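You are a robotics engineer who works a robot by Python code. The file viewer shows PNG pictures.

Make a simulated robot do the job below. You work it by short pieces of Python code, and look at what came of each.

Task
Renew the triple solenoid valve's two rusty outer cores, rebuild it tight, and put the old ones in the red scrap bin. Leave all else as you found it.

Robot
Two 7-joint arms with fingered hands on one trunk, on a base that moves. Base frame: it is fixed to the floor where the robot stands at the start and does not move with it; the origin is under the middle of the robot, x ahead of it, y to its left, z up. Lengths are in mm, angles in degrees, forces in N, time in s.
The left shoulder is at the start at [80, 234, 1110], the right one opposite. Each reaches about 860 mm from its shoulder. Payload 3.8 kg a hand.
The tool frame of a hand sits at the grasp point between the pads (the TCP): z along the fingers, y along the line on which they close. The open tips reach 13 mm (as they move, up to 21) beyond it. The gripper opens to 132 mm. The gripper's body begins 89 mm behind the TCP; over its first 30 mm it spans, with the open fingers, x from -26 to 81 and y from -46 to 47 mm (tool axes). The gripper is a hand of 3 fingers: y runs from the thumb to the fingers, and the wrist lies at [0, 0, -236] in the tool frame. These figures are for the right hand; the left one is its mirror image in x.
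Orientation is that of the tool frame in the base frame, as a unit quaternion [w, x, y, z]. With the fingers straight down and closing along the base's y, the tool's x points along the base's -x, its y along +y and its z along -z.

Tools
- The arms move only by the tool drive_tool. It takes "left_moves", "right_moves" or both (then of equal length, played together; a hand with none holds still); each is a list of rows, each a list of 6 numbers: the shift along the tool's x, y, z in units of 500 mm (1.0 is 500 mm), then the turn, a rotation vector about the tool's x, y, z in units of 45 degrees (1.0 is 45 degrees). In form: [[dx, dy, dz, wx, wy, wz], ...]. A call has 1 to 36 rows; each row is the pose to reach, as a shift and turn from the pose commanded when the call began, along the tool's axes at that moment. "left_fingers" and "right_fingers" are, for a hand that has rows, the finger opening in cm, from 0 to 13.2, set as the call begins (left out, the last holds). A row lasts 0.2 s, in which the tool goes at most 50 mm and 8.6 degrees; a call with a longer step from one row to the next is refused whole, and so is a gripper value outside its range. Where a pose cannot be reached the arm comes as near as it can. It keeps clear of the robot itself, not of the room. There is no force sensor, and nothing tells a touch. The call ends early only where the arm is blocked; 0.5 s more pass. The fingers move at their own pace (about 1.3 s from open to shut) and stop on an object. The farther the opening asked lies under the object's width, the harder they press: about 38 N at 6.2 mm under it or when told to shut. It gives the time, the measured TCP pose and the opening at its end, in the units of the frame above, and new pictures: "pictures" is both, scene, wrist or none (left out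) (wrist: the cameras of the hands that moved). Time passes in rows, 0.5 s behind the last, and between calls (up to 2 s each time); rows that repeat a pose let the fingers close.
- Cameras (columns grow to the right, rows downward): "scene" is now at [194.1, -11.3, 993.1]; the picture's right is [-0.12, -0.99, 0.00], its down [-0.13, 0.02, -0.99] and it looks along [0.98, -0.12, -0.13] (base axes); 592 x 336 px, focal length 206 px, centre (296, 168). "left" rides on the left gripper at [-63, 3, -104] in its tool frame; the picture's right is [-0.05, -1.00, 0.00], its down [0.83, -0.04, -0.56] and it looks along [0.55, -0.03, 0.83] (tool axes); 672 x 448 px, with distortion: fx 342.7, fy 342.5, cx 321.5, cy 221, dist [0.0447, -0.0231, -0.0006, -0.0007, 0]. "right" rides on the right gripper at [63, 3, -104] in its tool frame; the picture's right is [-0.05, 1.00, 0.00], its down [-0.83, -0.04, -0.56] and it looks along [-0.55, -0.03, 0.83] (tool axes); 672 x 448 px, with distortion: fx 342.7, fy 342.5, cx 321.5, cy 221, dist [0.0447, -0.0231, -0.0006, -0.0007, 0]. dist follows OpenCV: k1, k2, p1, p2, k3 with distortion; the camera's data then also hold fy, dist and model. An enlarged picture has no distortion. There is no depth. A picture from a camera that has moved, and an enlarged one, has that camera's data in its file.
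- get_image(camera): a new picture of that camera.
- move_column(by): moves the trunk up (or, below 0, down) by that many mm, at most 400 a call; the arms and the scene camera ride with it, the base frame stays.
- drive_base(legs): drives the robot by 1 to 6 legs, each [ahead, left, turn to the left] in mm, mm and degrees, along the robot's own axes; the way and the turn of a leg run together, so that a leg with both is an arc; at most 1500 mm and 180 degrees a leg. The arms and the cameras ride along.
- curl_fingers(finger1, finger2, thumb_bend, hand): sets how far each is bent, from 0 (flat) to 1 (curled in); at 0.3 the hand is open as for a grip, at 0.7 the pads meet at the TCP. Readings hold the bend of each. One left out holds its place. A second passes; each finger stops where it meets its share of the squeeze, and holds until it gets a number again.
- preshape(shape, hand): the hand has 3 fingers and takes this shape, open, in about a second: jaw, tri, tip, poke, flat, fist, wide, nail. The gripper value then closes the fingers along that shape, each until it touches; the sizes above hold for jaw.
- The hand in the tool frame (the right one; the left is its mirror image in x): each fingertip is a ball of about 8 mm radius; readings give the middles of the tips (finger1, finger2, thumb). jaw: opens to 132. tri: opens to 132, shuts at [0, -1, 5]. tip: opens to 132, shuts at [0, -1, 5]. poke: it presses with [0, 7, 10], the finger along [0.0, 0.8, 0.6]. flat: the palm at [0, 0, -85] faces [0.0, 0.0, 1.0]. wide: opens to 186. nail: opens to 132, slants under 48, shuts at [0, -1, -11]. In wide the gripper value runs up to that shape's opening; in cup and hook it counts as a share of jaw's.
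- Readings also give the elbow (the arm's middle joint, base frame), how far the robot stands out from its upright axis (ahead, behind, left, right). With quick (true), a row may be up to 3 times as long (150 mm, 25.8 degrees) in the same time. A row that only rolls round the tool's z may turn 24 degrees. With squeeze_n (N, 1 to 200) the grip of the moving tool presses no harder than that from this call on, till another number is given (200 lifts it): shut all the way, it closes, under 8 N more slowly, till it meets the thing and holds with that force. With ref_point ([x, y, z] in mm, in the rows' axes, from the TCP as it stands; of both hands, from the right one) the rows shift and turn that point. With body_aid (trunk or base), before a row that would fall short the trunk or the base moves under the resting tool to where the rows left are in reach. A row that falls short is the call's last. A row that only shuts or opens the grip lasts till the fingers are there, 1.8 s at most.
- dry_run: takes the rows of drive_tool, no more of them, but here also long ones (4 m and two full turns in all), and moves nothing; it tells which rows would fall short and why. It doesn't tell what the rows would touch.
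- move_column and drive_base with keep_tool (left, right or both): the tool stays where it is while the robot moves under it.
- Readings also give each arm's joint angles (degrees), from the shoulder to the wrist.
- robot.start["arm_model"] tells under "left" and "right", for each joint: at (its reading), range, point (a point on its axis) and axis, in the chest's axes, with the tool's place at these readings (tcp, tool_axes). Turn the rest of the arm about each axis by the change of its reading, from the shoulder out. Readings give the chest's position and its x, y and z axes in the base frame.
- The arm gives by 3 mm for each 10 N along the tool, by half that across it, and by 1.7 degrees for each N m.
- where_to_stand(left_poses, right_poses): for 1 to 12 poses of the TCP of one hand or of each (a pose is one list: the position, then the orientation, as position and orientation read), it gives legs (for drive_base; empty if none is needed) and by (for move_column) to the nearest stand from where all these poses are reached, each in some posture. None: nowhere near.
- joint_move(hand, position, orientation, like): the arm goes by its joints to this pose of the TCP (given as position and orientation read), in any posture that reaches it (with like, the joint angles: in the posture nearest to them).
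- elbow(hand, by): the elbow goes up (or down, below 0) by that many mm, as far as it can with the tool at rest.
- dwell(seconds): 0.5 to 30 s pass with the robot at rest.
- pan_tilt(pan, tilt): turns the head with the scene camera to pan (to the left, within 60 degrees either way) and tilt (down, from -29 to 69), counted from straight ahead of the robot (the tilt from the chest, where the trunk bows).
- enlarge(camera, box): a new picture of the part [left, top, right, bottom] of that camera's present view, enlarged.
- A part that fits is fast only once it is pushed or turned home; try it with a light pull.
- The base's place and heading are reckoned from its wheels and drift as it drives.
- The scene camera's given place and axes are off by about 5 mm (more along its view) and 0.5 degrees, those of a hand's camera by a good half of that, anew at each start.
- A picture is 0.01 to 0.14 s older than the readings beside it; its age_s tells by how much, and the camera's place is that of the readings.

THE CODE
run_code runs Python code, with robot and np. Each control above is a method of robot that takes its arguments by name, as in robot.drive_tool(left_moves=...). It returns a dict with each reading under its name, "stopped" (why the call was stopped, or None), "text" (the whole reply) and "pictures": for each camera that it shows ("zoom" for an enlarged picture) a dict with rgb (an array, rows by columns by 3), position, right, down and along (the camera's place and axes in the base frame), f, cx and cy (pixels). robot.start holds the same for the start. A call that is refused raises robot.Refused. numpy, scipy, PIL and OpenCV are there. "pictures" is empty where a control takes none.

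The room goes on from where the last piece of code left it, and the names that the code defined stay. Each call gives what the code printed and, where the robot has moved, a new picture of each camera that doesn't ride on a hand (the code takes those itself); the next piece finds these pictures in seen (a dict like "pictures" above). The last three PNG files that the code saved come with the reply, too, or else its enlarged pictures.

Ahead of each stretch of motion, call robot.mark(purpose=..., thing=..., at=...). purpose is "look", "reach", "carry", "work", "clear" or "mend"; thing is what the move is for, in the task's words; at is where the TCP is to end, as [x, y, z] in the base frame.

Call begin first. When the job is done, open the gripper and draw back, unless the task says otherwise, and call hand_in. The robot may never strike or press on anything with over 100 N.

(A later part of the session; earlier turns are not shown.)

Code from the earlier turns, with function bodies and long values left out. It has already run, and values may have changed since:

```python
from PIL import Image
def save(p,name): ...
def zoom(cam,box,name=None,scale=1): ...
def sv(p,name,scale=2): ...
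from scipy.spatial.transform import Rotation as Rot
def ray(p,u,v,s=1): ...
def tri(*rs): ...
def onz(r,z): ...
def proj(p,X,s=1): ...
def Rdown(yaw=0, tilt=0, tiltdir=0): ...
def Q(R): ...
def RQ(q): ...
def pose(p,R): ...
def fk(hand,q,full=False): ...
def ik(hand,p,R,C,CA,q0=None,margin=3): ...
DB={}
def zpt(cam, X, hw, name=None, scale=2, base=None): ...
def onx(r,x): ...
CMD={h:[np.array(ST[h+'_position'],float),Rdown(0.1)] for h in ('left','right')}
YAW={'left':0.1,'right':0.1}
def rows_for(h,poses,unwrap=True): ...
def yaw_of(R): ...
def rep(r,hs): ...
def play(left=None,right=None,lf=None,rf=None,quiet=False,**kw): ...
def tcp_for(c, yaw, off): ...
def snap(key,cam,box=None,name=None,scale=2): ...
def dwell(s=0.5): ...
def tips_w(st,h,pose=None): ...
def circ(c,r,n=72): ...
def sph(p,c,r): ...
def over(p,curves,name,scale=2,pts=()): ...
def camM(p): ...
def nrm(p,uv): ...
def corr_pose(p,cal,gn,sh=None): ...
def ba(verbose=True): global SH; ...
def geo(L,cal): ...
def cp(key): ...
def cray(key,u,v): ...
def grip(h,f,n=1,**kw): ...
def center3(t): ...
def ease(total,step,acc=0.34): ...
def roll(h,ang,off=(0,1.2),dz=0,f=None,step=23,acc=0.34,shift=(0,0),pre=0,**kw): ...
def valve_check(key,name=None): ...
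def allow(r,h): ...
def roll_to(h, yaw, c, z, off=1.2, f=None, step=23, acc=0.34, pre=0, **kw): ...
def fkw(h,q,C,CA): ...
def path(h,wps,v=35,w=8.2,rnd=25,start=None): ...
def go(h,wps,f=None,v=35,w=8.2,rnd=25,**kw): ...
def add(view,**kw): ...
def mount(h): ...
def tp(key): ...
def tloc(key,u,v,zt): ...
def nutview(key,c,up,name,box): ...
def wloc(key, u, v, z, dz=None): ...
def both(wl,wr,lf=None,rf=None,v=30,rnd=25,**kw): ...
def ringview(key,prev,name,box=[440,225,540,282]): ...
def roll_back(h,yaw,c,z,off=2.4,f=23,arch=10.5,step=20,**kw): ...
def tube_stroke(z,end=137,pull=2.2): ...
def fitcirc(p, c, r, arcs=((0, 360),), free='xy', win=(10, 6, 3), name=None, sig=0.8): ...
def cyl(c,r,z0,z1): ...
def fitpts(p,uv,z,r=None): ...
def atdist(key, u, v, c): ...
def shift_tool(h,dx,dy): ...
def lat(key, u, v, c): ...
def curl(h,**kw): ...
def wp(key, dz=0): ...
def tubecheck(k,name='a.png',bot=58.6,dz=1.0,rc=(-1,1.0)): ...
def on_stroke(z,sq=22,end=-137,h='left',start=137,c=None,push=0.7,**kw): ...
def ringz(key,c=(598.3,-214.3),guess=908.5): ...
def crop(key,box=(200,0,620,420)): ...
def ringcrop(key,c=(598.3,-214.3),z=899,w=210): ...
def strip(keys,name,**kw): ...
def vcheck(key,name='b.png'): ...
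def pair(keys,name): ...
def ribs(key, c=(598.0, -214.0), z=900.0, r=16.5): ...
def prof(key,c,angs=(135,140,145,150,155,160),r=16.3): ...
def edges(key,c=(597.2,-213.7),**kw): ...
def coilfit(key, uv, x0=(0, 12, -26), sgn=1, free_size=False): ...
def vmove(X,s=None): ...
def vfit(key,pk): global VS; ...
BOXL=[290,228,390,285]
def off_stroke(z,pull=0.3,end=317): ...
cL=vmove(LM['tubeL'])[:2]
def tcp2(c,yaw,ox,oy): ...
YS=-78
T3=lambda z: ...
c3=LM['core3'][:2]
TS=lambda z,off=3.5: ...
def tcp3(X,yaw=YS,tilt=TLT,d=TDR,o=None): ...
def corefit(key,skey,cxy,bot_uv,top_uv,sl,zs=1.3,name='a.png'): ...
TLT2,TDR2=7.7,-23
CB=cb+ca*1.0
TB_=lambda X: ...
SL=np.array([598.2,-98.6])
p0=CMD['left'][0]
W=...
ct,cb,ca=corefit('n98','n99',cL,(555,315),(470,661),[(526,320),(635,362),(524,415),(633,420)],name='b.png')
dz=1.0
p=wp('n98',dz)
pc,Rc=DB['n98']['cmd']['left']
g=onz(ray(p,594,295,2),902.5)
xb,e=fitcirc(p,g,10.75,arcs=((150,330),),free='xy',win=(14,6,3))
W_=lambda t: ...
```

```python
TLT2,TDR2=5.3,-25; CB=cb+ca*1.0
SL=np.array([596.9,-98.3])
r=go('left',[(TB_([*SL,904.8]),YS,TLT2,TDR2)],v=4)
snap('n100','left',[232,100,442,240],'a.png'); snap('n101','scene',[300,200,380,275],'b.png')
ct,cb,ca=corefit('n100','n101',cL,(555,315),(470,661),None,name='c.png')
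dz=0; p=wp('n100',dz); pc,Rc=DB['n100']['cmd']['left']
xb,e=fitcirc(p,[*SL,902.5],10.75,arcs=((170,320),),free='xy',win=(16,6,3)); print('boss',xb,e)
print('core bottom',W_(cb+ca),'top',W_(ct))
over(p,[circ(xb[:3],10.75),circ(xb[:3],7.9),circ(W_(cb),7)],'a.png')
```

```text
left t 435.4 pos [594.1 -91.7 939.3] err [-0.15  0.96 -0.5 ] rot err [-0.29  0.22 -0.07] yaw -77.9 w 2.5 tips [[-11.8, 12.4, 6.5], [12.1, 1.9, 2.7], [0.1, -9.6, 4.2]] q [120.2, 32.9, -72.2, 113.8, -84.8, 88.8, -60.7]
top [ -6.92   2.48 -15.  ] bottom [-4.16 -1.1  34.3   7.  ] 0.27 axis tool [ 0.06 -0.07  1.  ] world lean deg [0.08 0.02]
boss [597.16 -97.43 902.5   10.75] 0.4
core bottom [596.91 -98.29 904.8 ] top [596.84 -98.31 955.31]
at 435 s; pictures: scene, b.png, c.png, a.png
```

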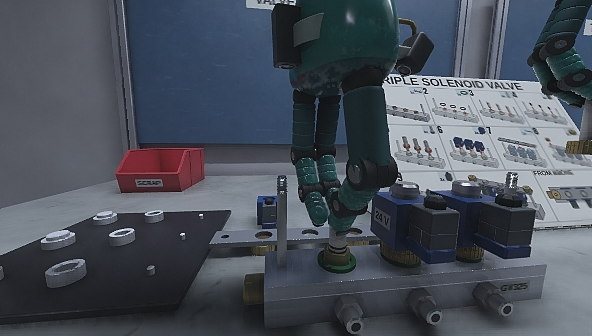

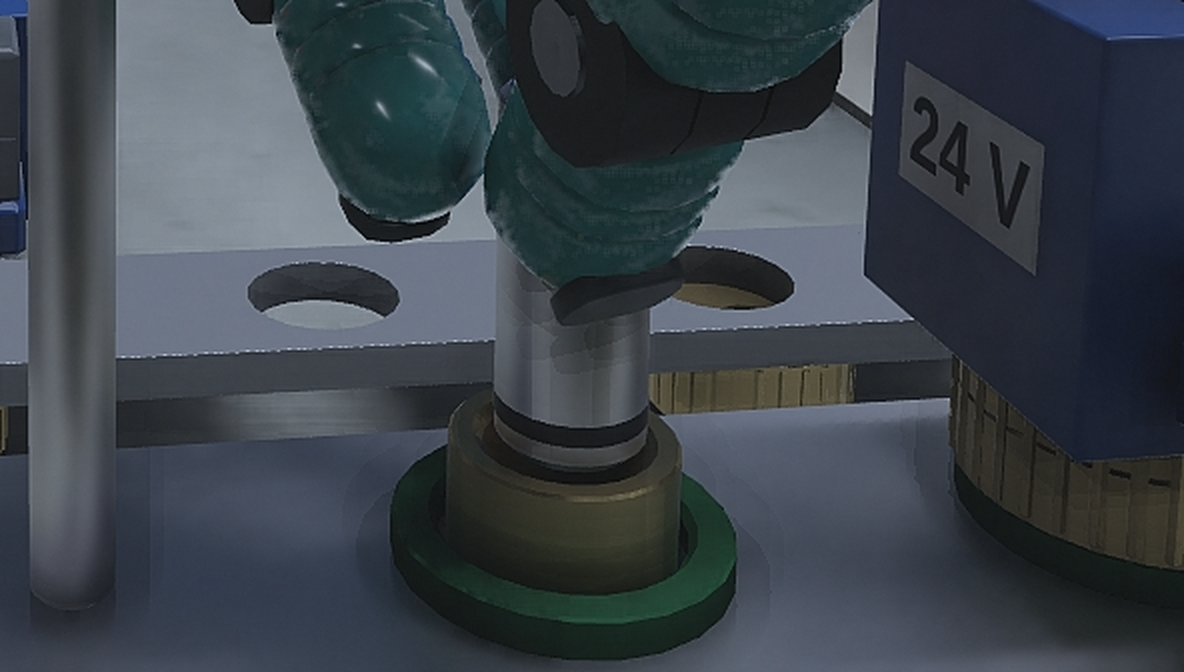

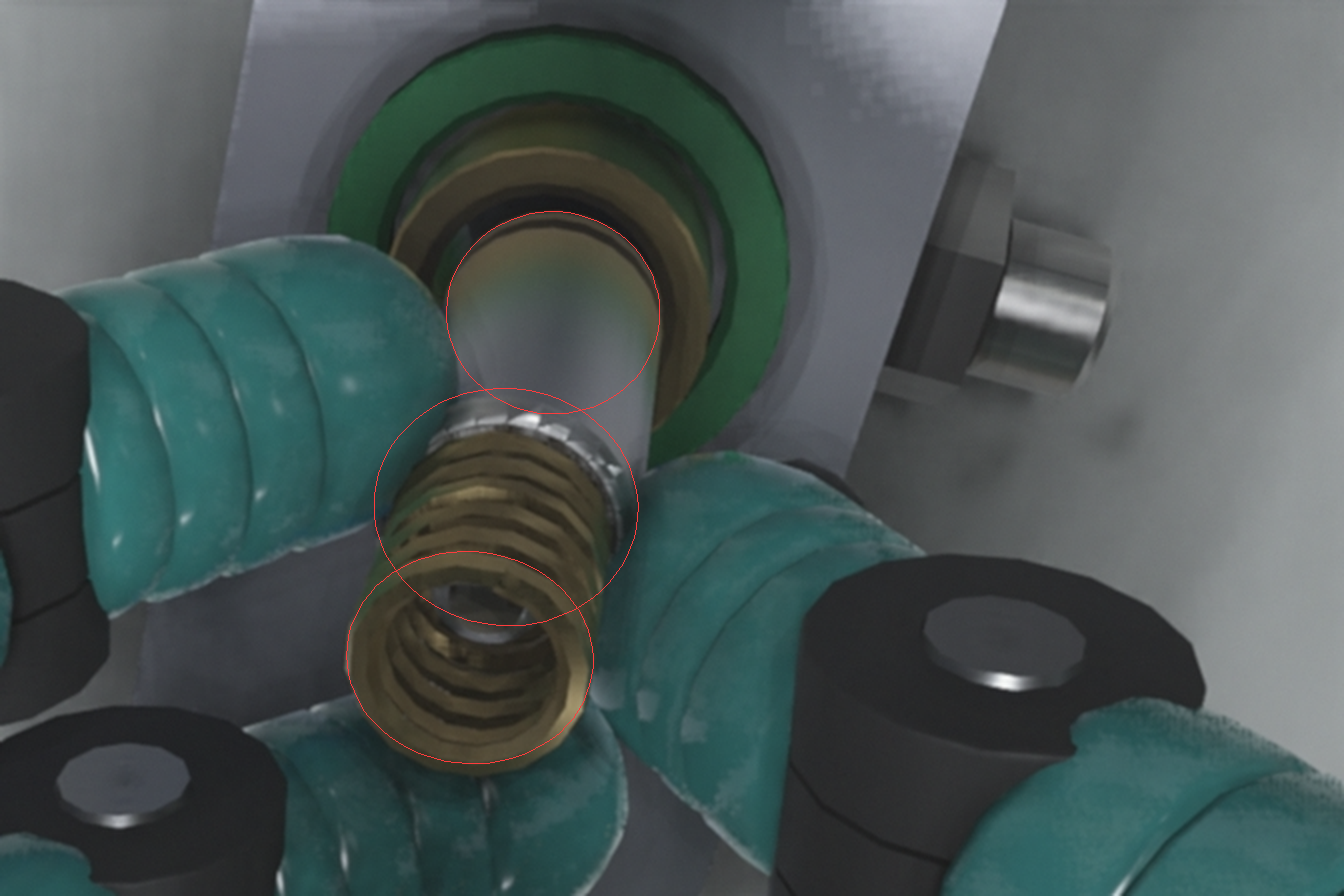

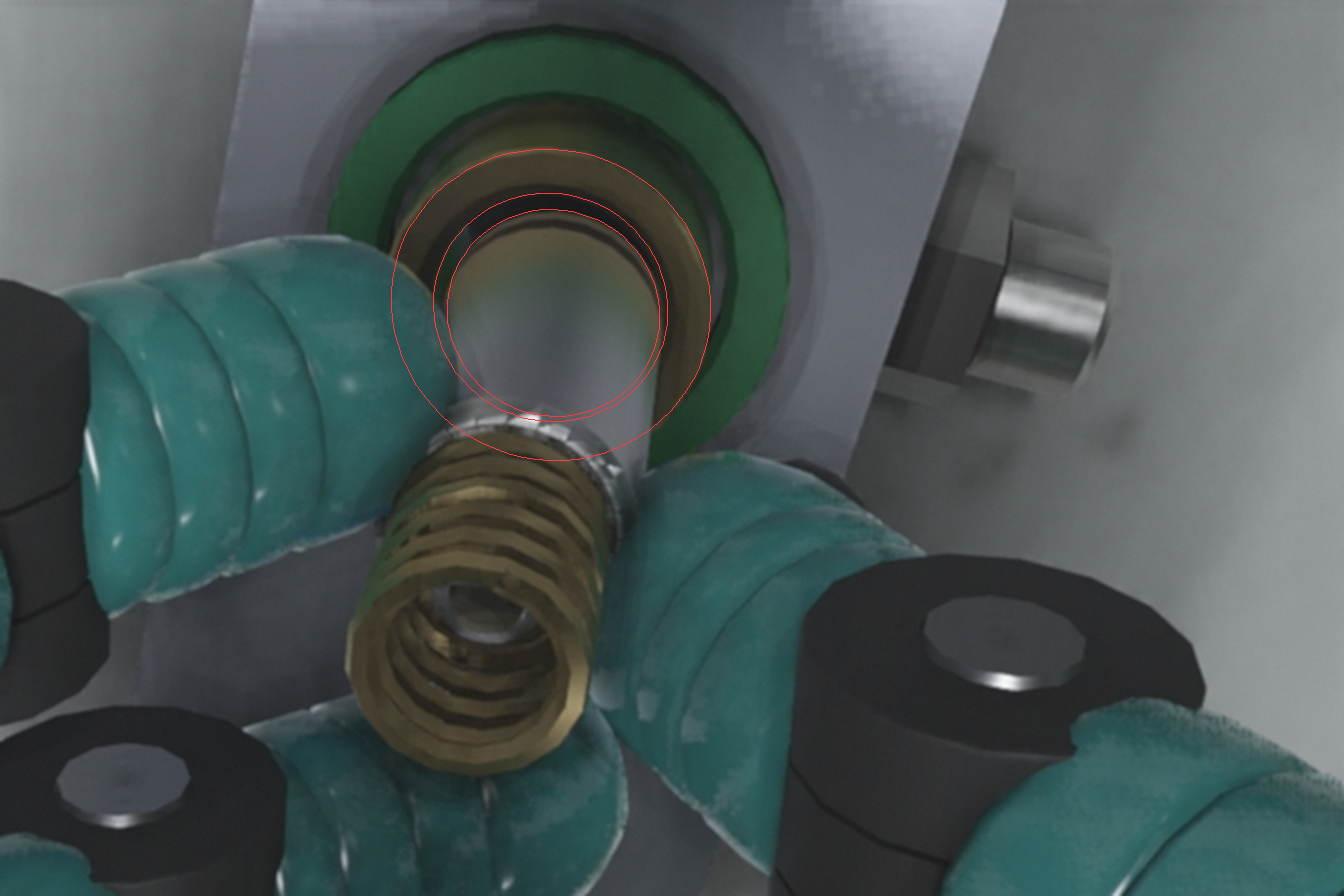

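```python
SL=SL+[0.3,0.55]
r=go('left',[(TB_([*SL,902.5]),YS,TLT2,TDR2),(TB_([*SL,882.3]),YS,TLT2,TDR2)],v=[2.5,4.5],rnd=1)
snap('n102','left',[232,100,442,240],'a.png'); snap('n103','scene',[300,200,380,275],'b.png')
```

```text
left t 437.2 pos [595.4 -90.  917.1] err [ 0.85  2.11 -0.2 ] rot err [-0.29  0.22 -0.07] yaw -77.9 w 2.5 tips [[-11.8, 12.4, 6.5], [12.1, 1.9, 2.7], [0.1, -9.6, 4.2]] q [118.1, 32.5, -74.0, 114.5, -87.7, 87.4, -60.2]
at 437 s; pictures: scene, a.png, b.png
```

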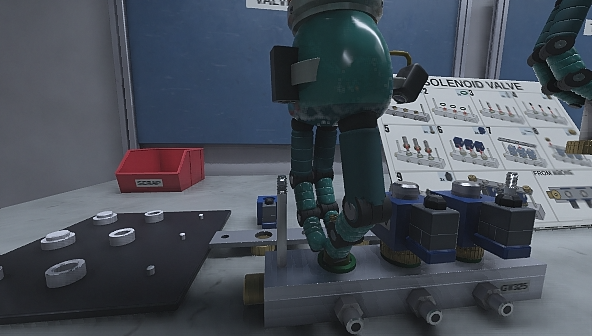

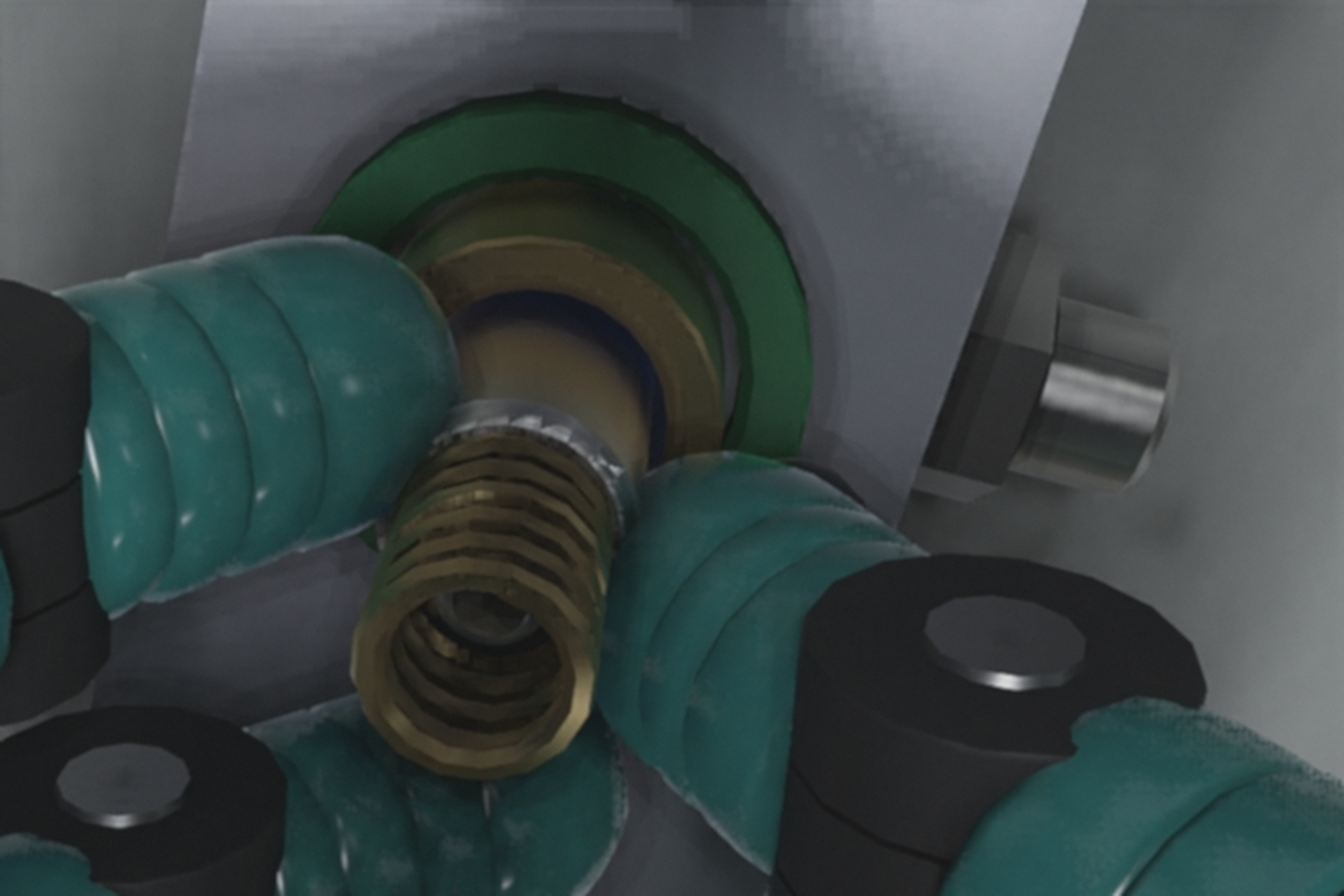

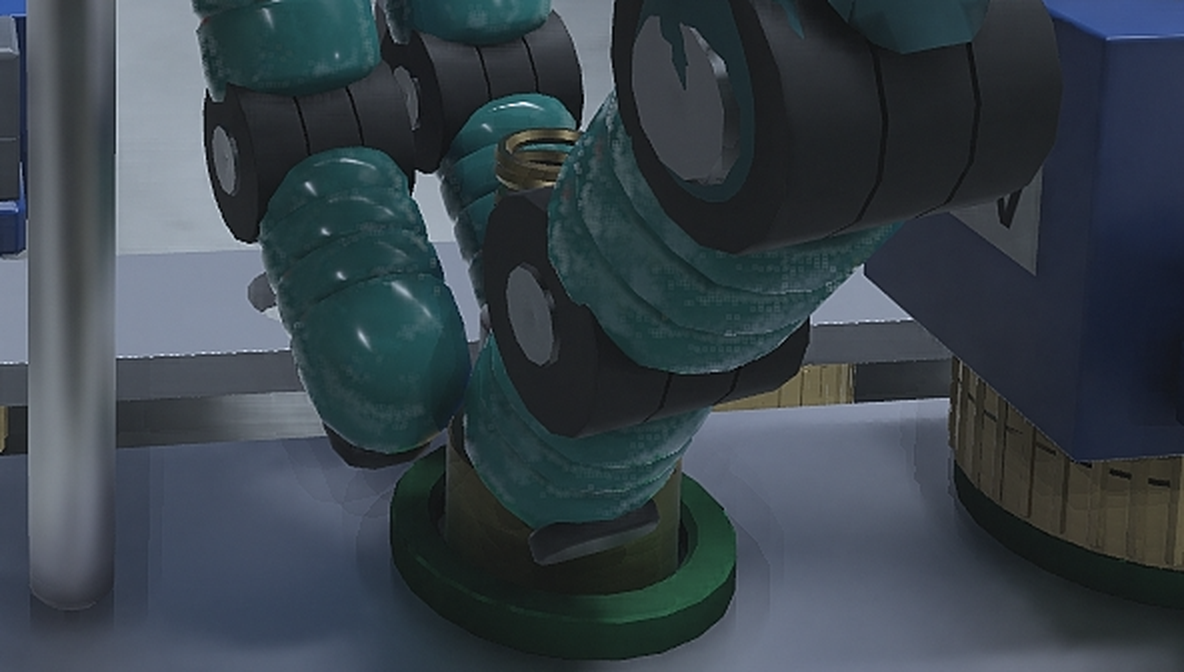

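```python
robot.mark(purpose='clear',thing='new left core',at=[740,110,990])
r=grip('left',22,squeeze_n=10)
p0=CMD['left'][0]
r=go('left',[(p0+[0,0,36],YS,TLT2,TDR2)],v=12)
snap('n104','left',[232,100,442,240],'a.png'); snap('n105','scene',[280,160,400,290],'b.png')
```

```text
left t 438.3 pos [595.3 -89.9 917. ] err [ 0.75  2.21 -0.3 ] rot err [-0.29  0.22 -0.07] yaw -77.9 w 21.3 tips [[-12.0, 19.3, 4.6], [12.0, 16.8, 4.7], [0.5, -19.9, 4.1]] q [118.1, 32.5, -74.0, 114.5, -87.7, 87.4, -60.2]
left t 439.7 pos [594.9 -90.4 953.8] err [0.35 1.71 0.5 ] rot err [-0.29  0.22 -0.07] yaw -77.9 w 21.4 tips [[-12.0, 19.3, 4.6], [12.6, 18.5, 5.4], [0.5, -19.9, 4.1]] q [122.9, 33.8, -71.5, 113.4, -82.1, 89.2, -61.0]
at 440 s; pictures: scene, a.png, b.png
```

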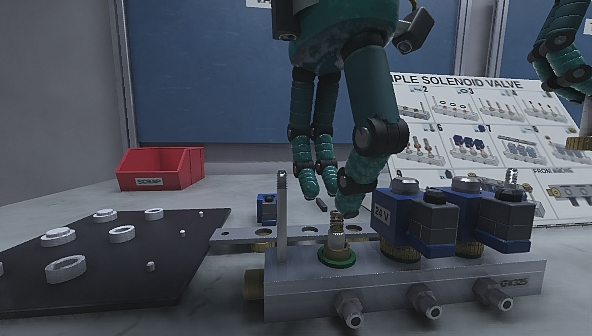

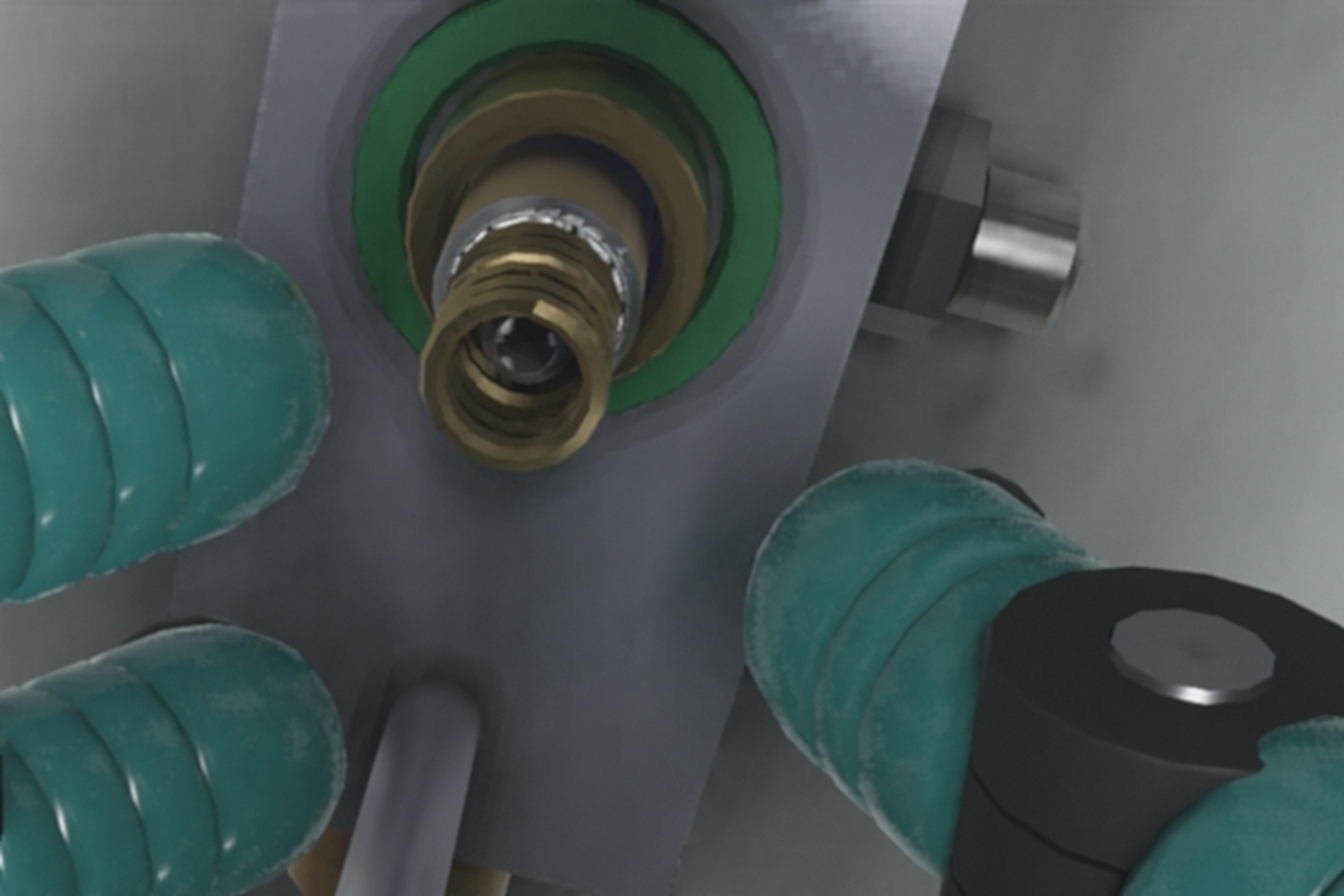

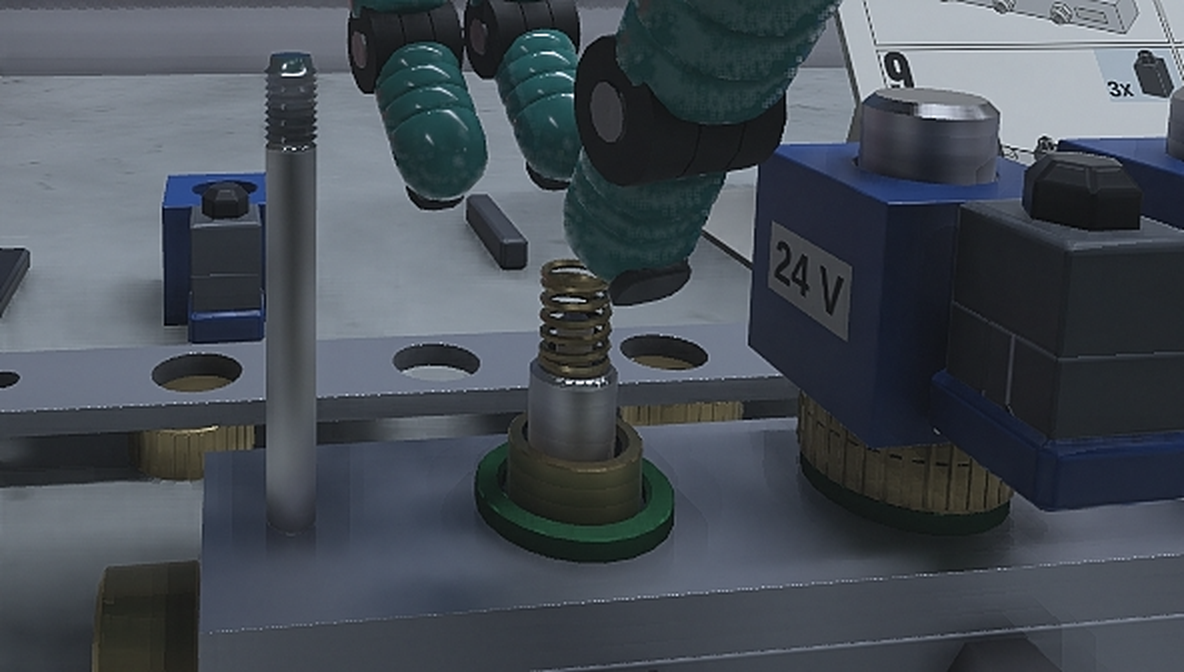

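```python
snap('n106','right',[270,80,430,240]); p=tp('n106')
xt,e=fitcirc(p,[-3,3,-4.5],8.15,free='xy',win=(14,6,3)); print(xt,e)
xr,e=fitcirc(p,[-2.5,2.5,47.0],16.2,arcs=((-150,20),),free='xy',win=(18,8,3)); print(xr,e)
over(p,[circ(xt[:3],xt[3]),circ(xr[:3],xr[3]),circ([xr[0],xr[1],59.3],16.3)],'c.png')
RO=np.array([xr[0],xr[1]])
TL=np.array([597.0,-96.5])
TT=lambda z: tcp2([*TL,z],317,*RO)
robot.mark(purpose='carry',thing='left tube',at=list(TT(959)))
p0=CMD['left'][0]
PL=path('left',[(p0+[3,0,44],YS,2,-25),([740,110,995],-89)],v=[18,36],rnd=10)
PR=[tuple(CMD['right'])]*3+path('right',[(TT(1040),317),(TT(1000),317)],v=[30,12],rnd=10)
print(len(PL),len(PR))
r=play(left=PL,right=PR,lf=76)
snap('n107','right',[270,50,430,190],'a.png'); snap('n108','scene',[290,170,390,275],'b.png')
```

```text
[-2.86  2.66 -4.5   8.15] 0.31
[-2.86  2.36 47.   16.2 ] 0.74
11 16
left t 443.4 pos [740.7 111.4 995.3] err [0.7 1.4 0.3] rot err [-0.08 -0.08 -0.03] yaw -89.0 w 75.7 tips [[-11.7, 46.2, 4.6], [12.3, 46.0, 4.4], [0.3, -46.1, 5.1]] q [113.7, 61.1, -66.6, 99.2, -77.9, 99.3, -113.6]
right t 443.4 pos [593.6 -96.9 999.4] err [ 0.3  -0.62 -0.6 ] rot err [ 0.15  0.06 -0.33] yaw 317.0 w 9.7 tips [[12.0, 8.9, 4.7], [-12.3, 14.8, 2.8], [0.0, -12.5, 4.8]] q [117.2, 54.9, -61.8, 123.6, -70.5, 97.3, -129.4]
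at 443 s; pictures: scene, c.png, a.png, b.png
```

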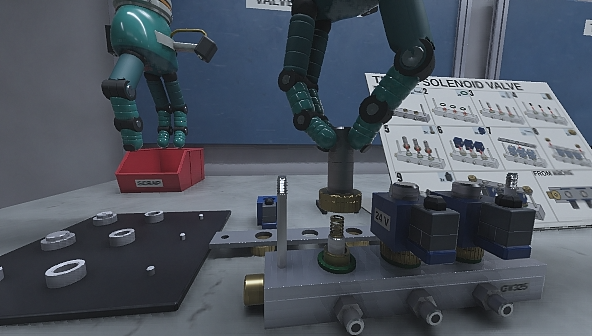

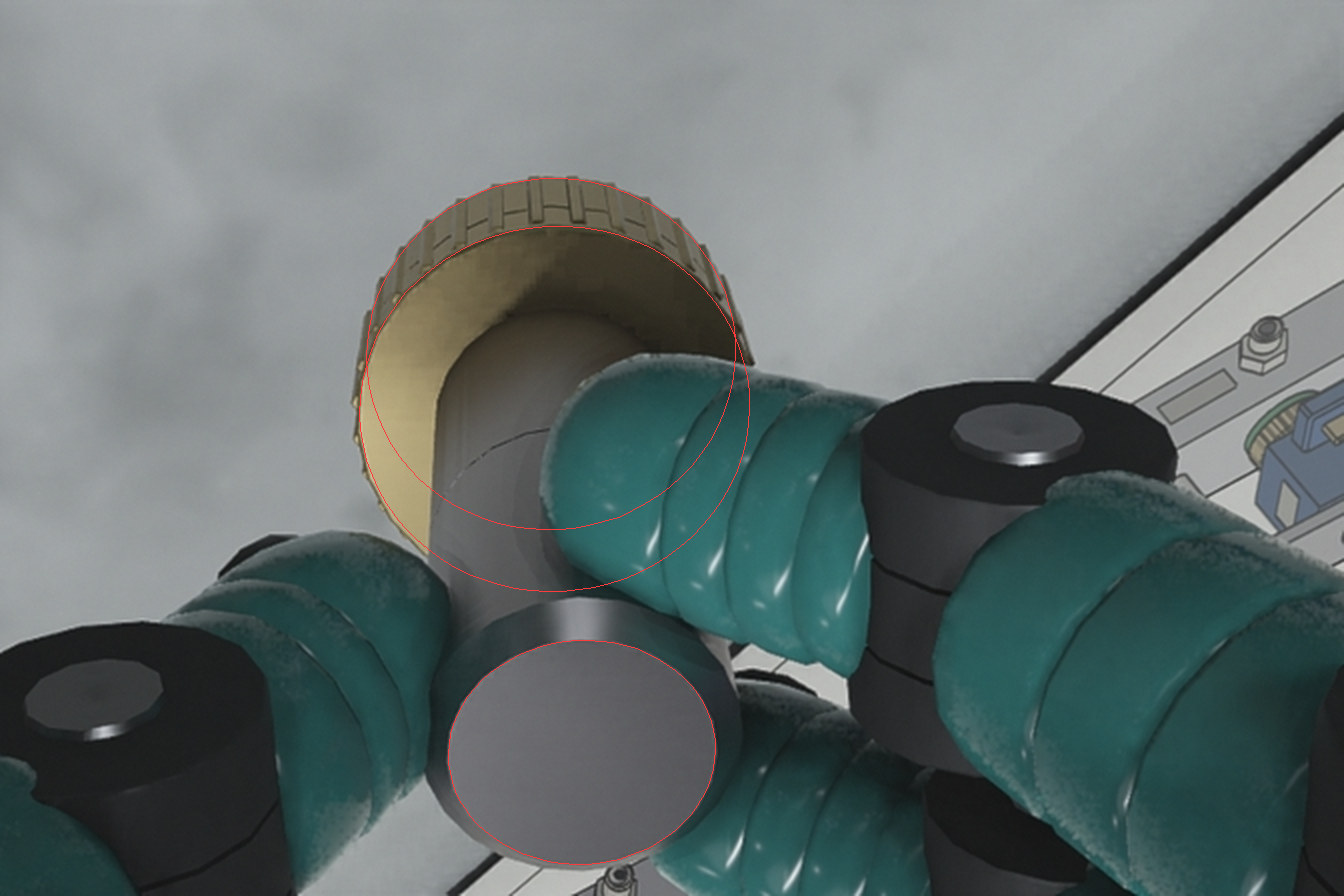

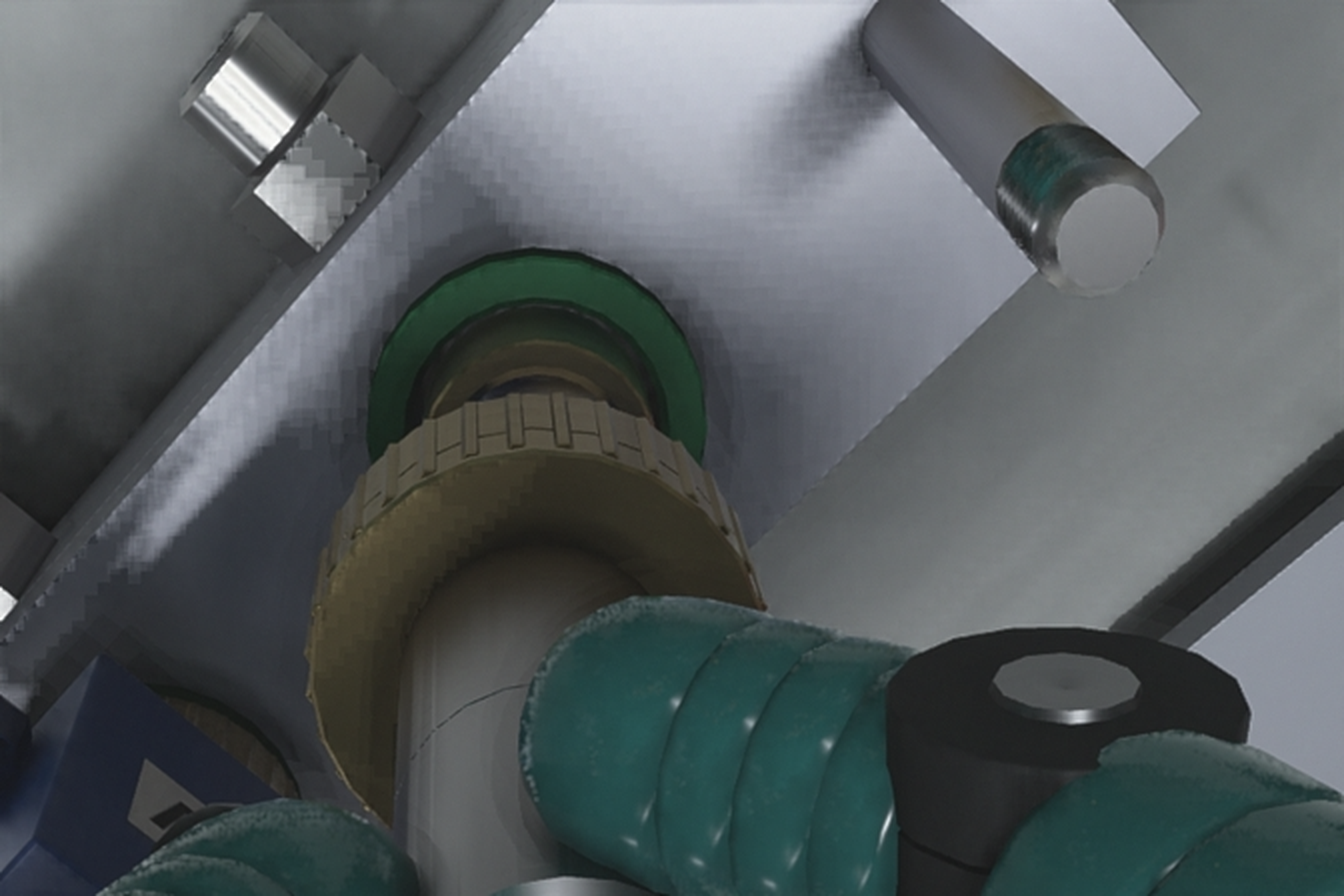

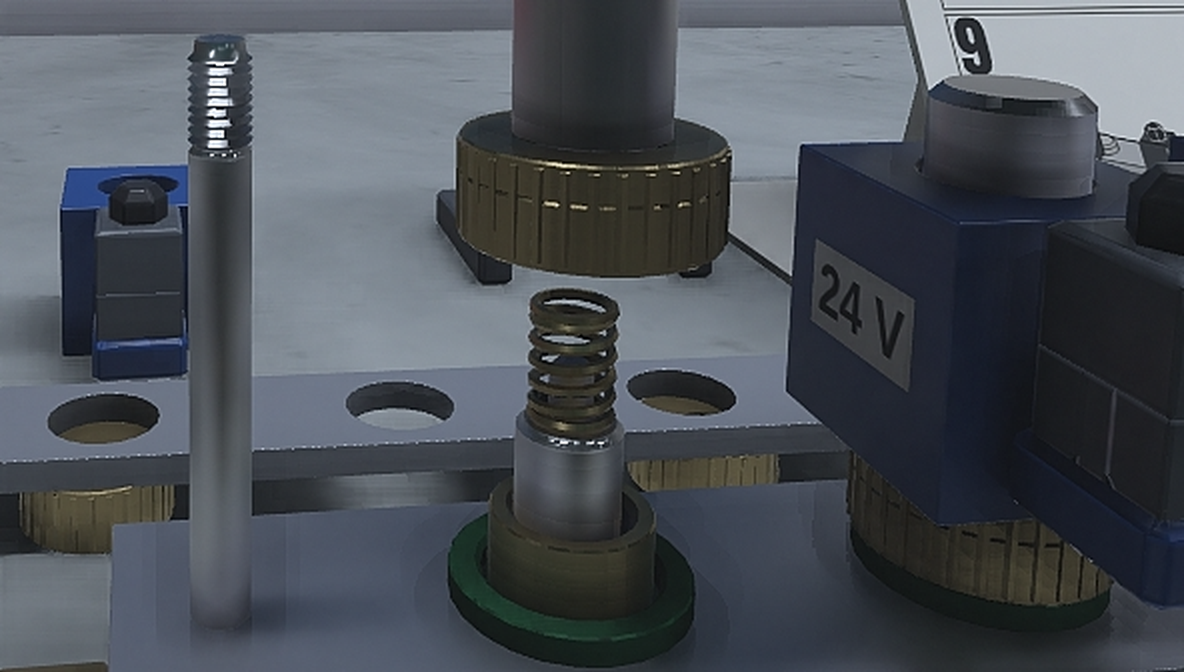

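```python
for nm,(u,v) in dict(ringL=(456,190),ringR=(731,195),ringB=(600,277),sL=(529,305),sR=(620,310),bL=(489,505),bR=(656,512),cL=(514,450),cR=(623,450)).items(): print(nm,lat('n108',u,v,cL-([15.4,-5.2] if nm=='ringB' else np.zeros(2)))[:2])
p=tp('n107'); zt=999.3
xo,e=fitcirc(p,[-1.5,3,zt-895.5],16.0,arcs=((-90,90),),free='xy',win=(16,8,3)); print('oring',xo,e)
xb,e=fitcirc(p,[-1.5,3,zt-902.5],10.75,arcs=((-55,55),),free='xy',win=(12,6,3)); print('boss',xb,e)
xr,e=fitcirc(p,[-2.8,2.4,47.0],16.2,arcs=((-150,20),),free='xy',win=(10,6,3)); print('ring',xr,e)
over(p,[circ(xo[:3],xo[3]),circ(xb[:3],xb[3]),circ(xr[:3],xr[3])],'a.png')
```

```text
ringL (15.81, 945.91)
ringR (-18.12, 947.67)
ringB (-2.4, 941.22)
sL (6.09, 931.06)
sR (-5.39, 931.39)
bL (10.52, 903.07)
bR (-10.92, 904.77)
cL (7.46, 911.06)
cR (-6.47, 912.62)
oring [ -2.81   3.7  103.8   16.  ] 0.25
boss [ 0.01  3.4  96.8  10.75] 0.38
ring [-2.9   2.19 47.   16.2 ] 0.65
at 443 s; pictures: a.png
```

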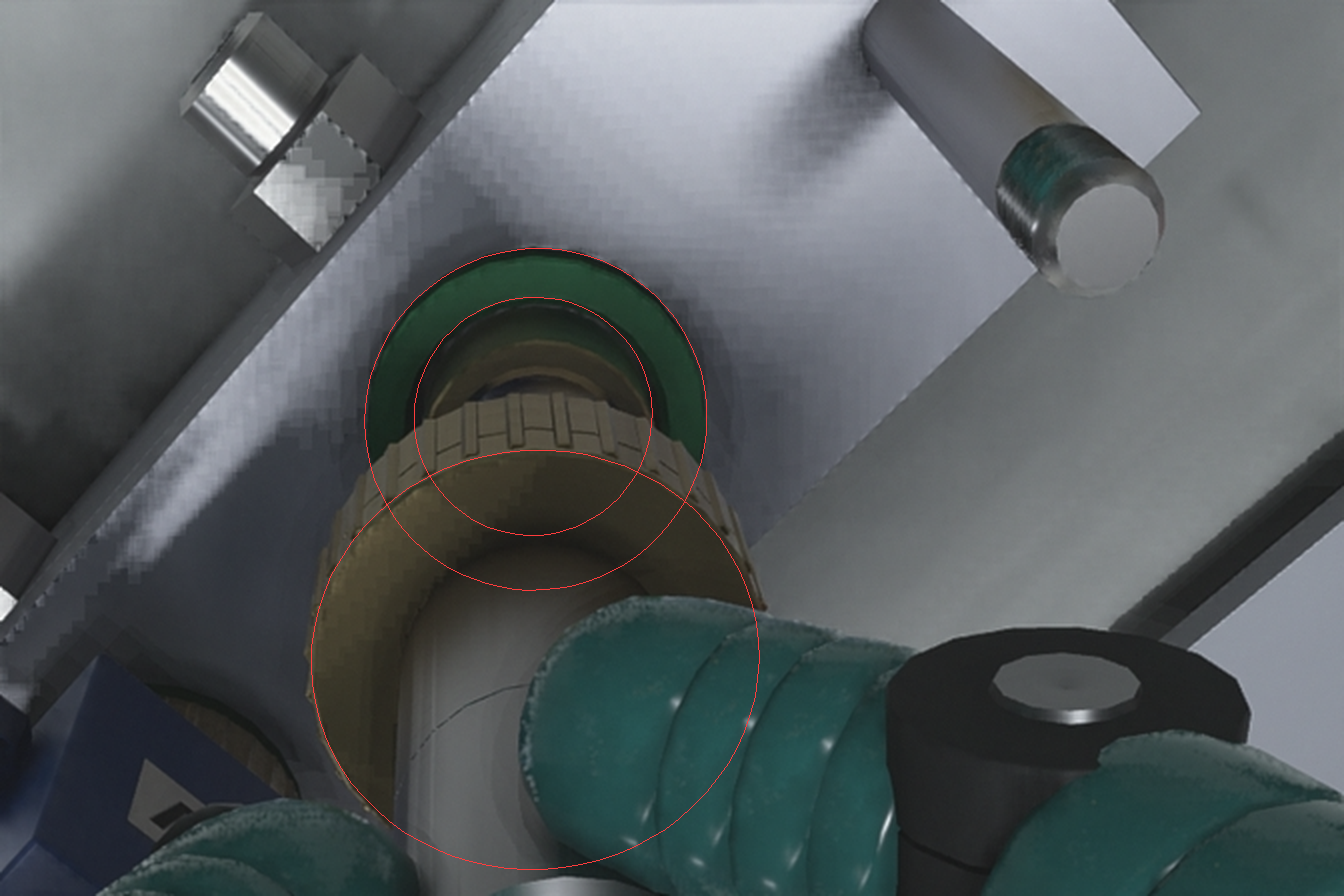

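```python
TL=TL+[1.4,0.45]
r=go('right',[(TT(993),317),(TT(966),317)],v=[5,7],rnd=2)
snap('n109','right',[270,50,430,190],'a.png'); snap('n110','scene',BOXL,'b.png')
```

```text
right t 445.2 pos [593.9 -96.6 965.1] err [-0.8  -0.77 -0.9 ] rot err [ 0.15  0.06 -0.33] yaw 317.0 w 9.7 tips [[12.0, 8.9, 4.7], [-12.3, 14.8, 2.8], [0.0, -12.5, 4.8]] q [115.1, 54.7, -65.0, 125.8, -74.6, 94.2, -128.8]
at 445 s; pictures: scene, a.png, b.png
```

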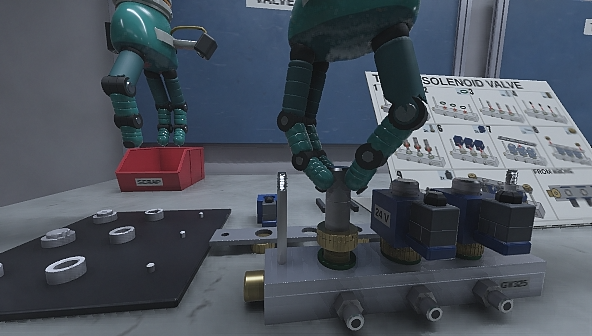

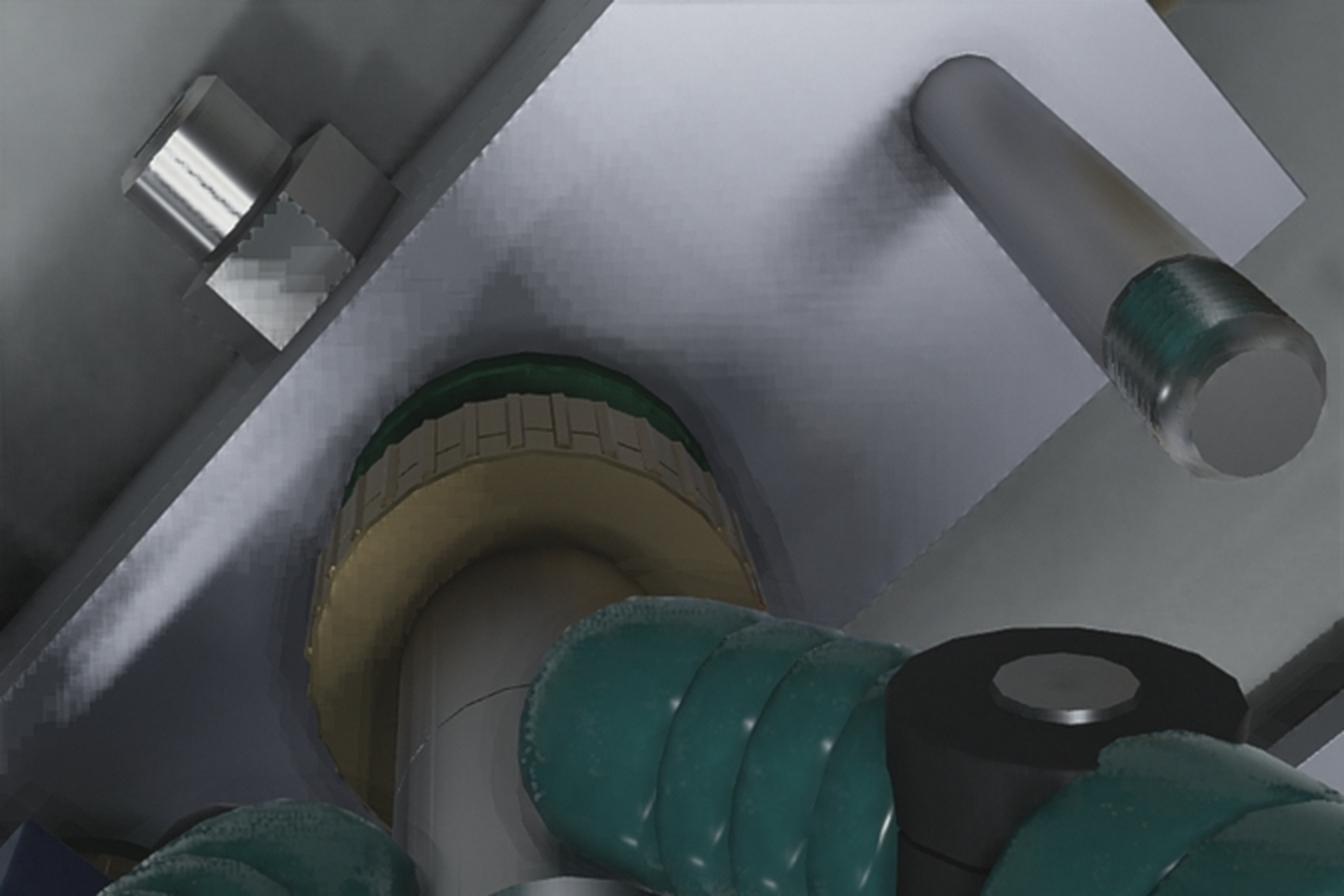

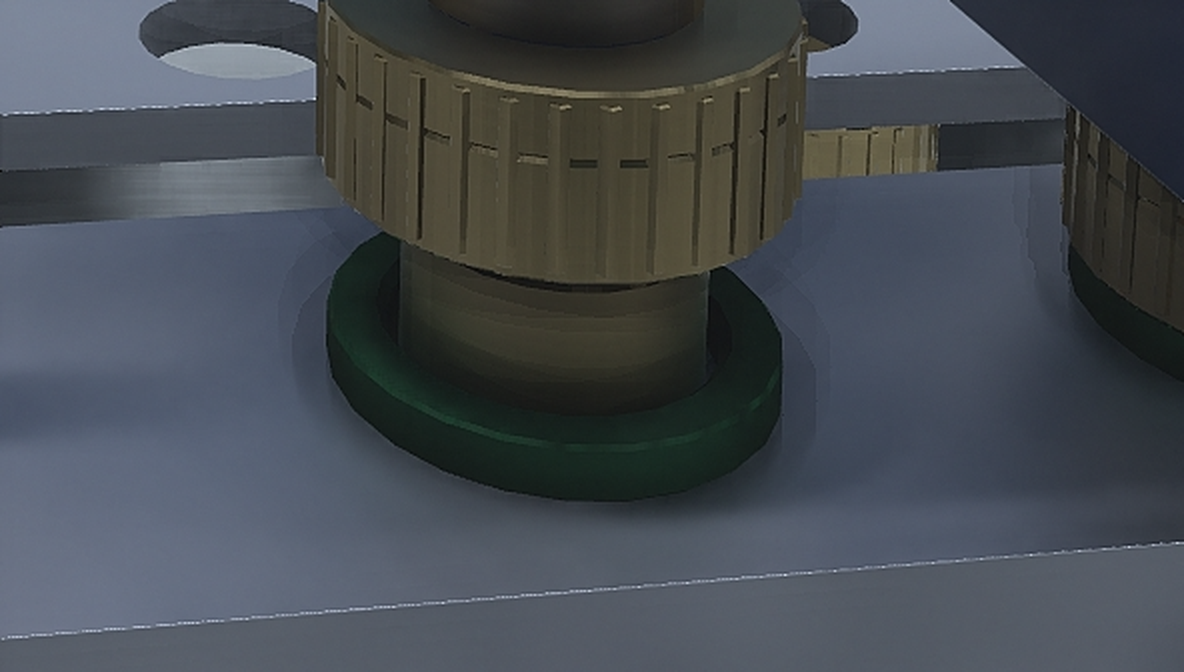

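```python
def roll2(h,yaw,c,z,o,f=None,step=23,acc=0.34,pre=0,**kw):
    p0,R0=CMD[h]; o=np.array([o[0],o[1],0.]); c0=p0+R0.apply(o); c1=np.array([c[0],c[1],z]); ang=yaw-YAW[h]; P=[(p0,R0)]*pre
    for s in ease(ang,step,acc):
        R=Rot.from_euler('z',ang*s,degrees=True)*R0; cc=c0+(c1-c0)*np.array([min(1,3*s),min(1,3*s),s]); P.append((cc-R.apply(o),R))
    return play(**{h:P,h[0]+'f':f},**kw)
r=go('right',[(TT(958.3),317)],v=4)
snap('n111','scene',BOXL)
Image.fromarray(np.vstack([DB['n110']['rgb'],DB['n111']['rgb']])).resize((888,1008)).save('b.png'); snap('n111r','right',[270,50,430,190],'a.png')
```

```text
right t 446.0 pos [595.4 -96.2 958.5] err [ 0.7  -0.37  0.2 ] rot err [ 0.15  0.06 -0.43] yaw 317.0 w 9.7 tips [[12.0, 8.9, 4.7], [-12.3, 14.8, 2.8], [0.0, -12.5, 4.8]] q [114.4, 54.6, -65.4, 126.0, -75.6, 93.8, -128.6]
at 446 s; pictures: scene, b.png, a.png
```

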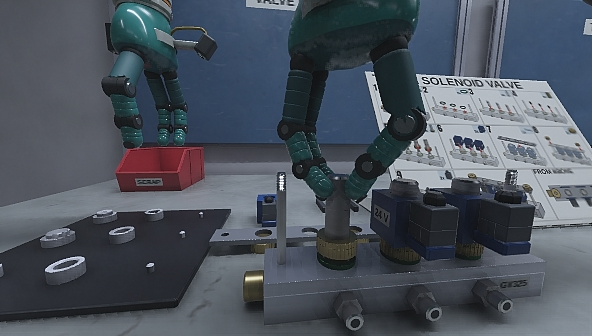

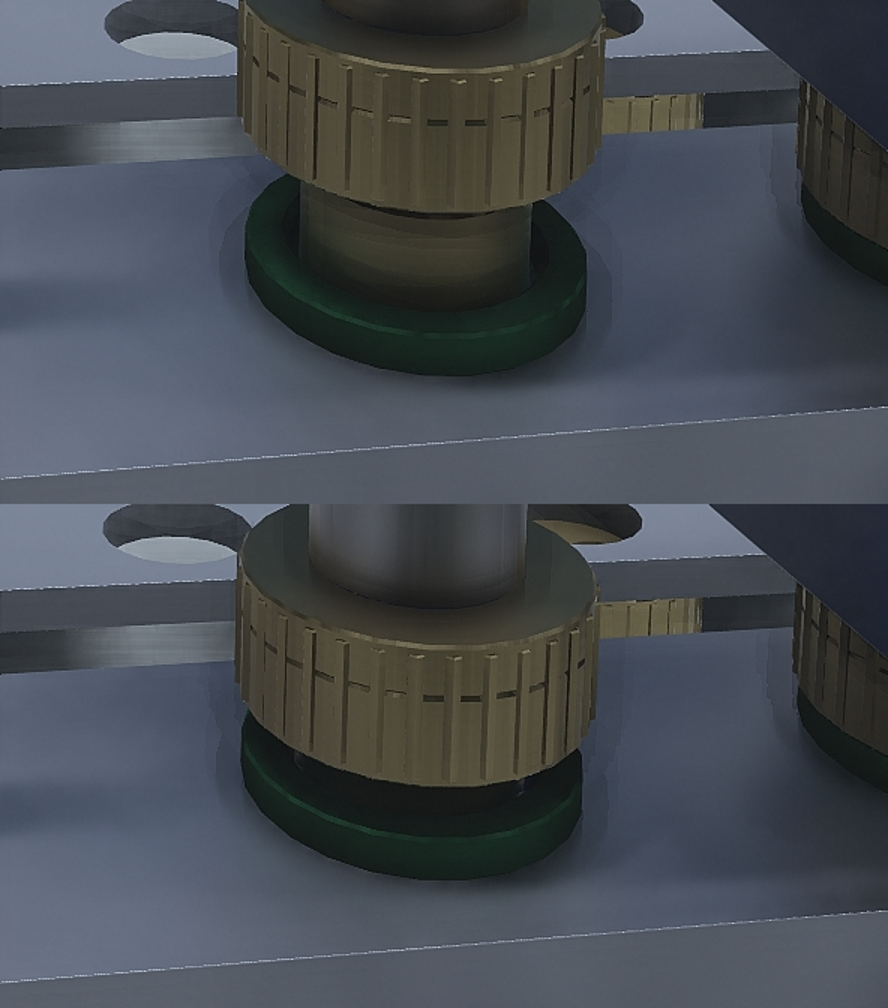

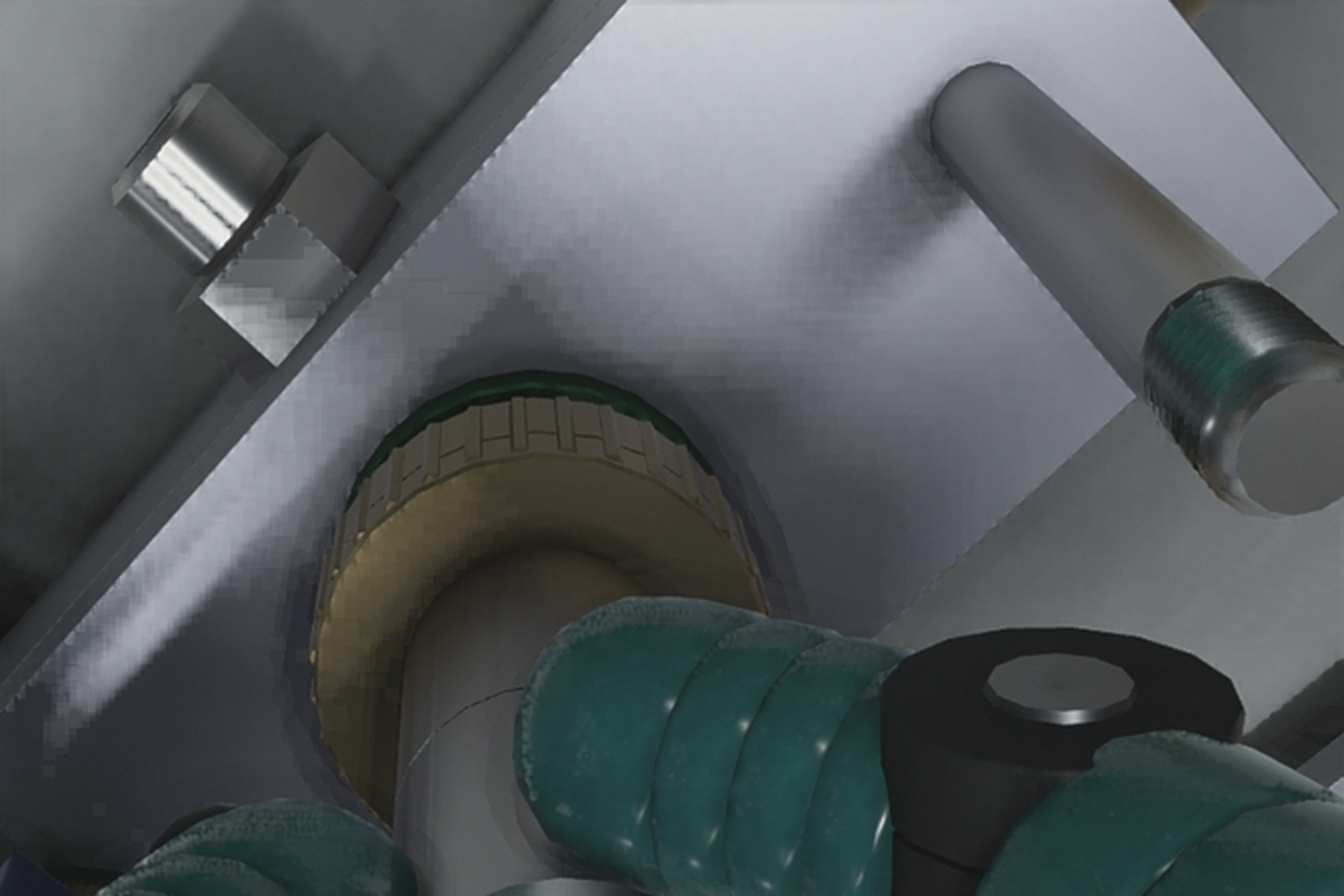

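```python
TL=np.array([597.7,-96.4])
robot.mark(purpose='work',thing='left tube: screw on',at=[*TL,956])
r=roll2('right',43,TL,957.2,(-2.9,2.6)); print(center3(r['right_fingertips']))
snap('n112','scene',BOXL)
Image.fromarray(np.vstack([DB['n111']['rgb'],DB['n112']['rgb']])).resize((888,1008)).save('b.png'); snap('n112r','right',[205,90,475,290],'a.png'); vcheck('n113','c.png')
```

```text
right t 449.2 pos [599.2 -99.7 958.1] err [1.85 0.58 0.9 ] rot err [ 0.34 -0.24 -0.44] yaw 43.0 w 11.3 tips [[12.0, 8.3, 3.7], [-12.3, 14.8, 2.8], [0.5, -12.6, 3.6]] q [136.4, 59.4, -91.6, 126.6, -68.3, 74.9, 138.7]
(array([-2.52,  2.68]), np.float64(15.573703023573714))
at 449 s; pictures: scene, b.png, a.png, c.png
```

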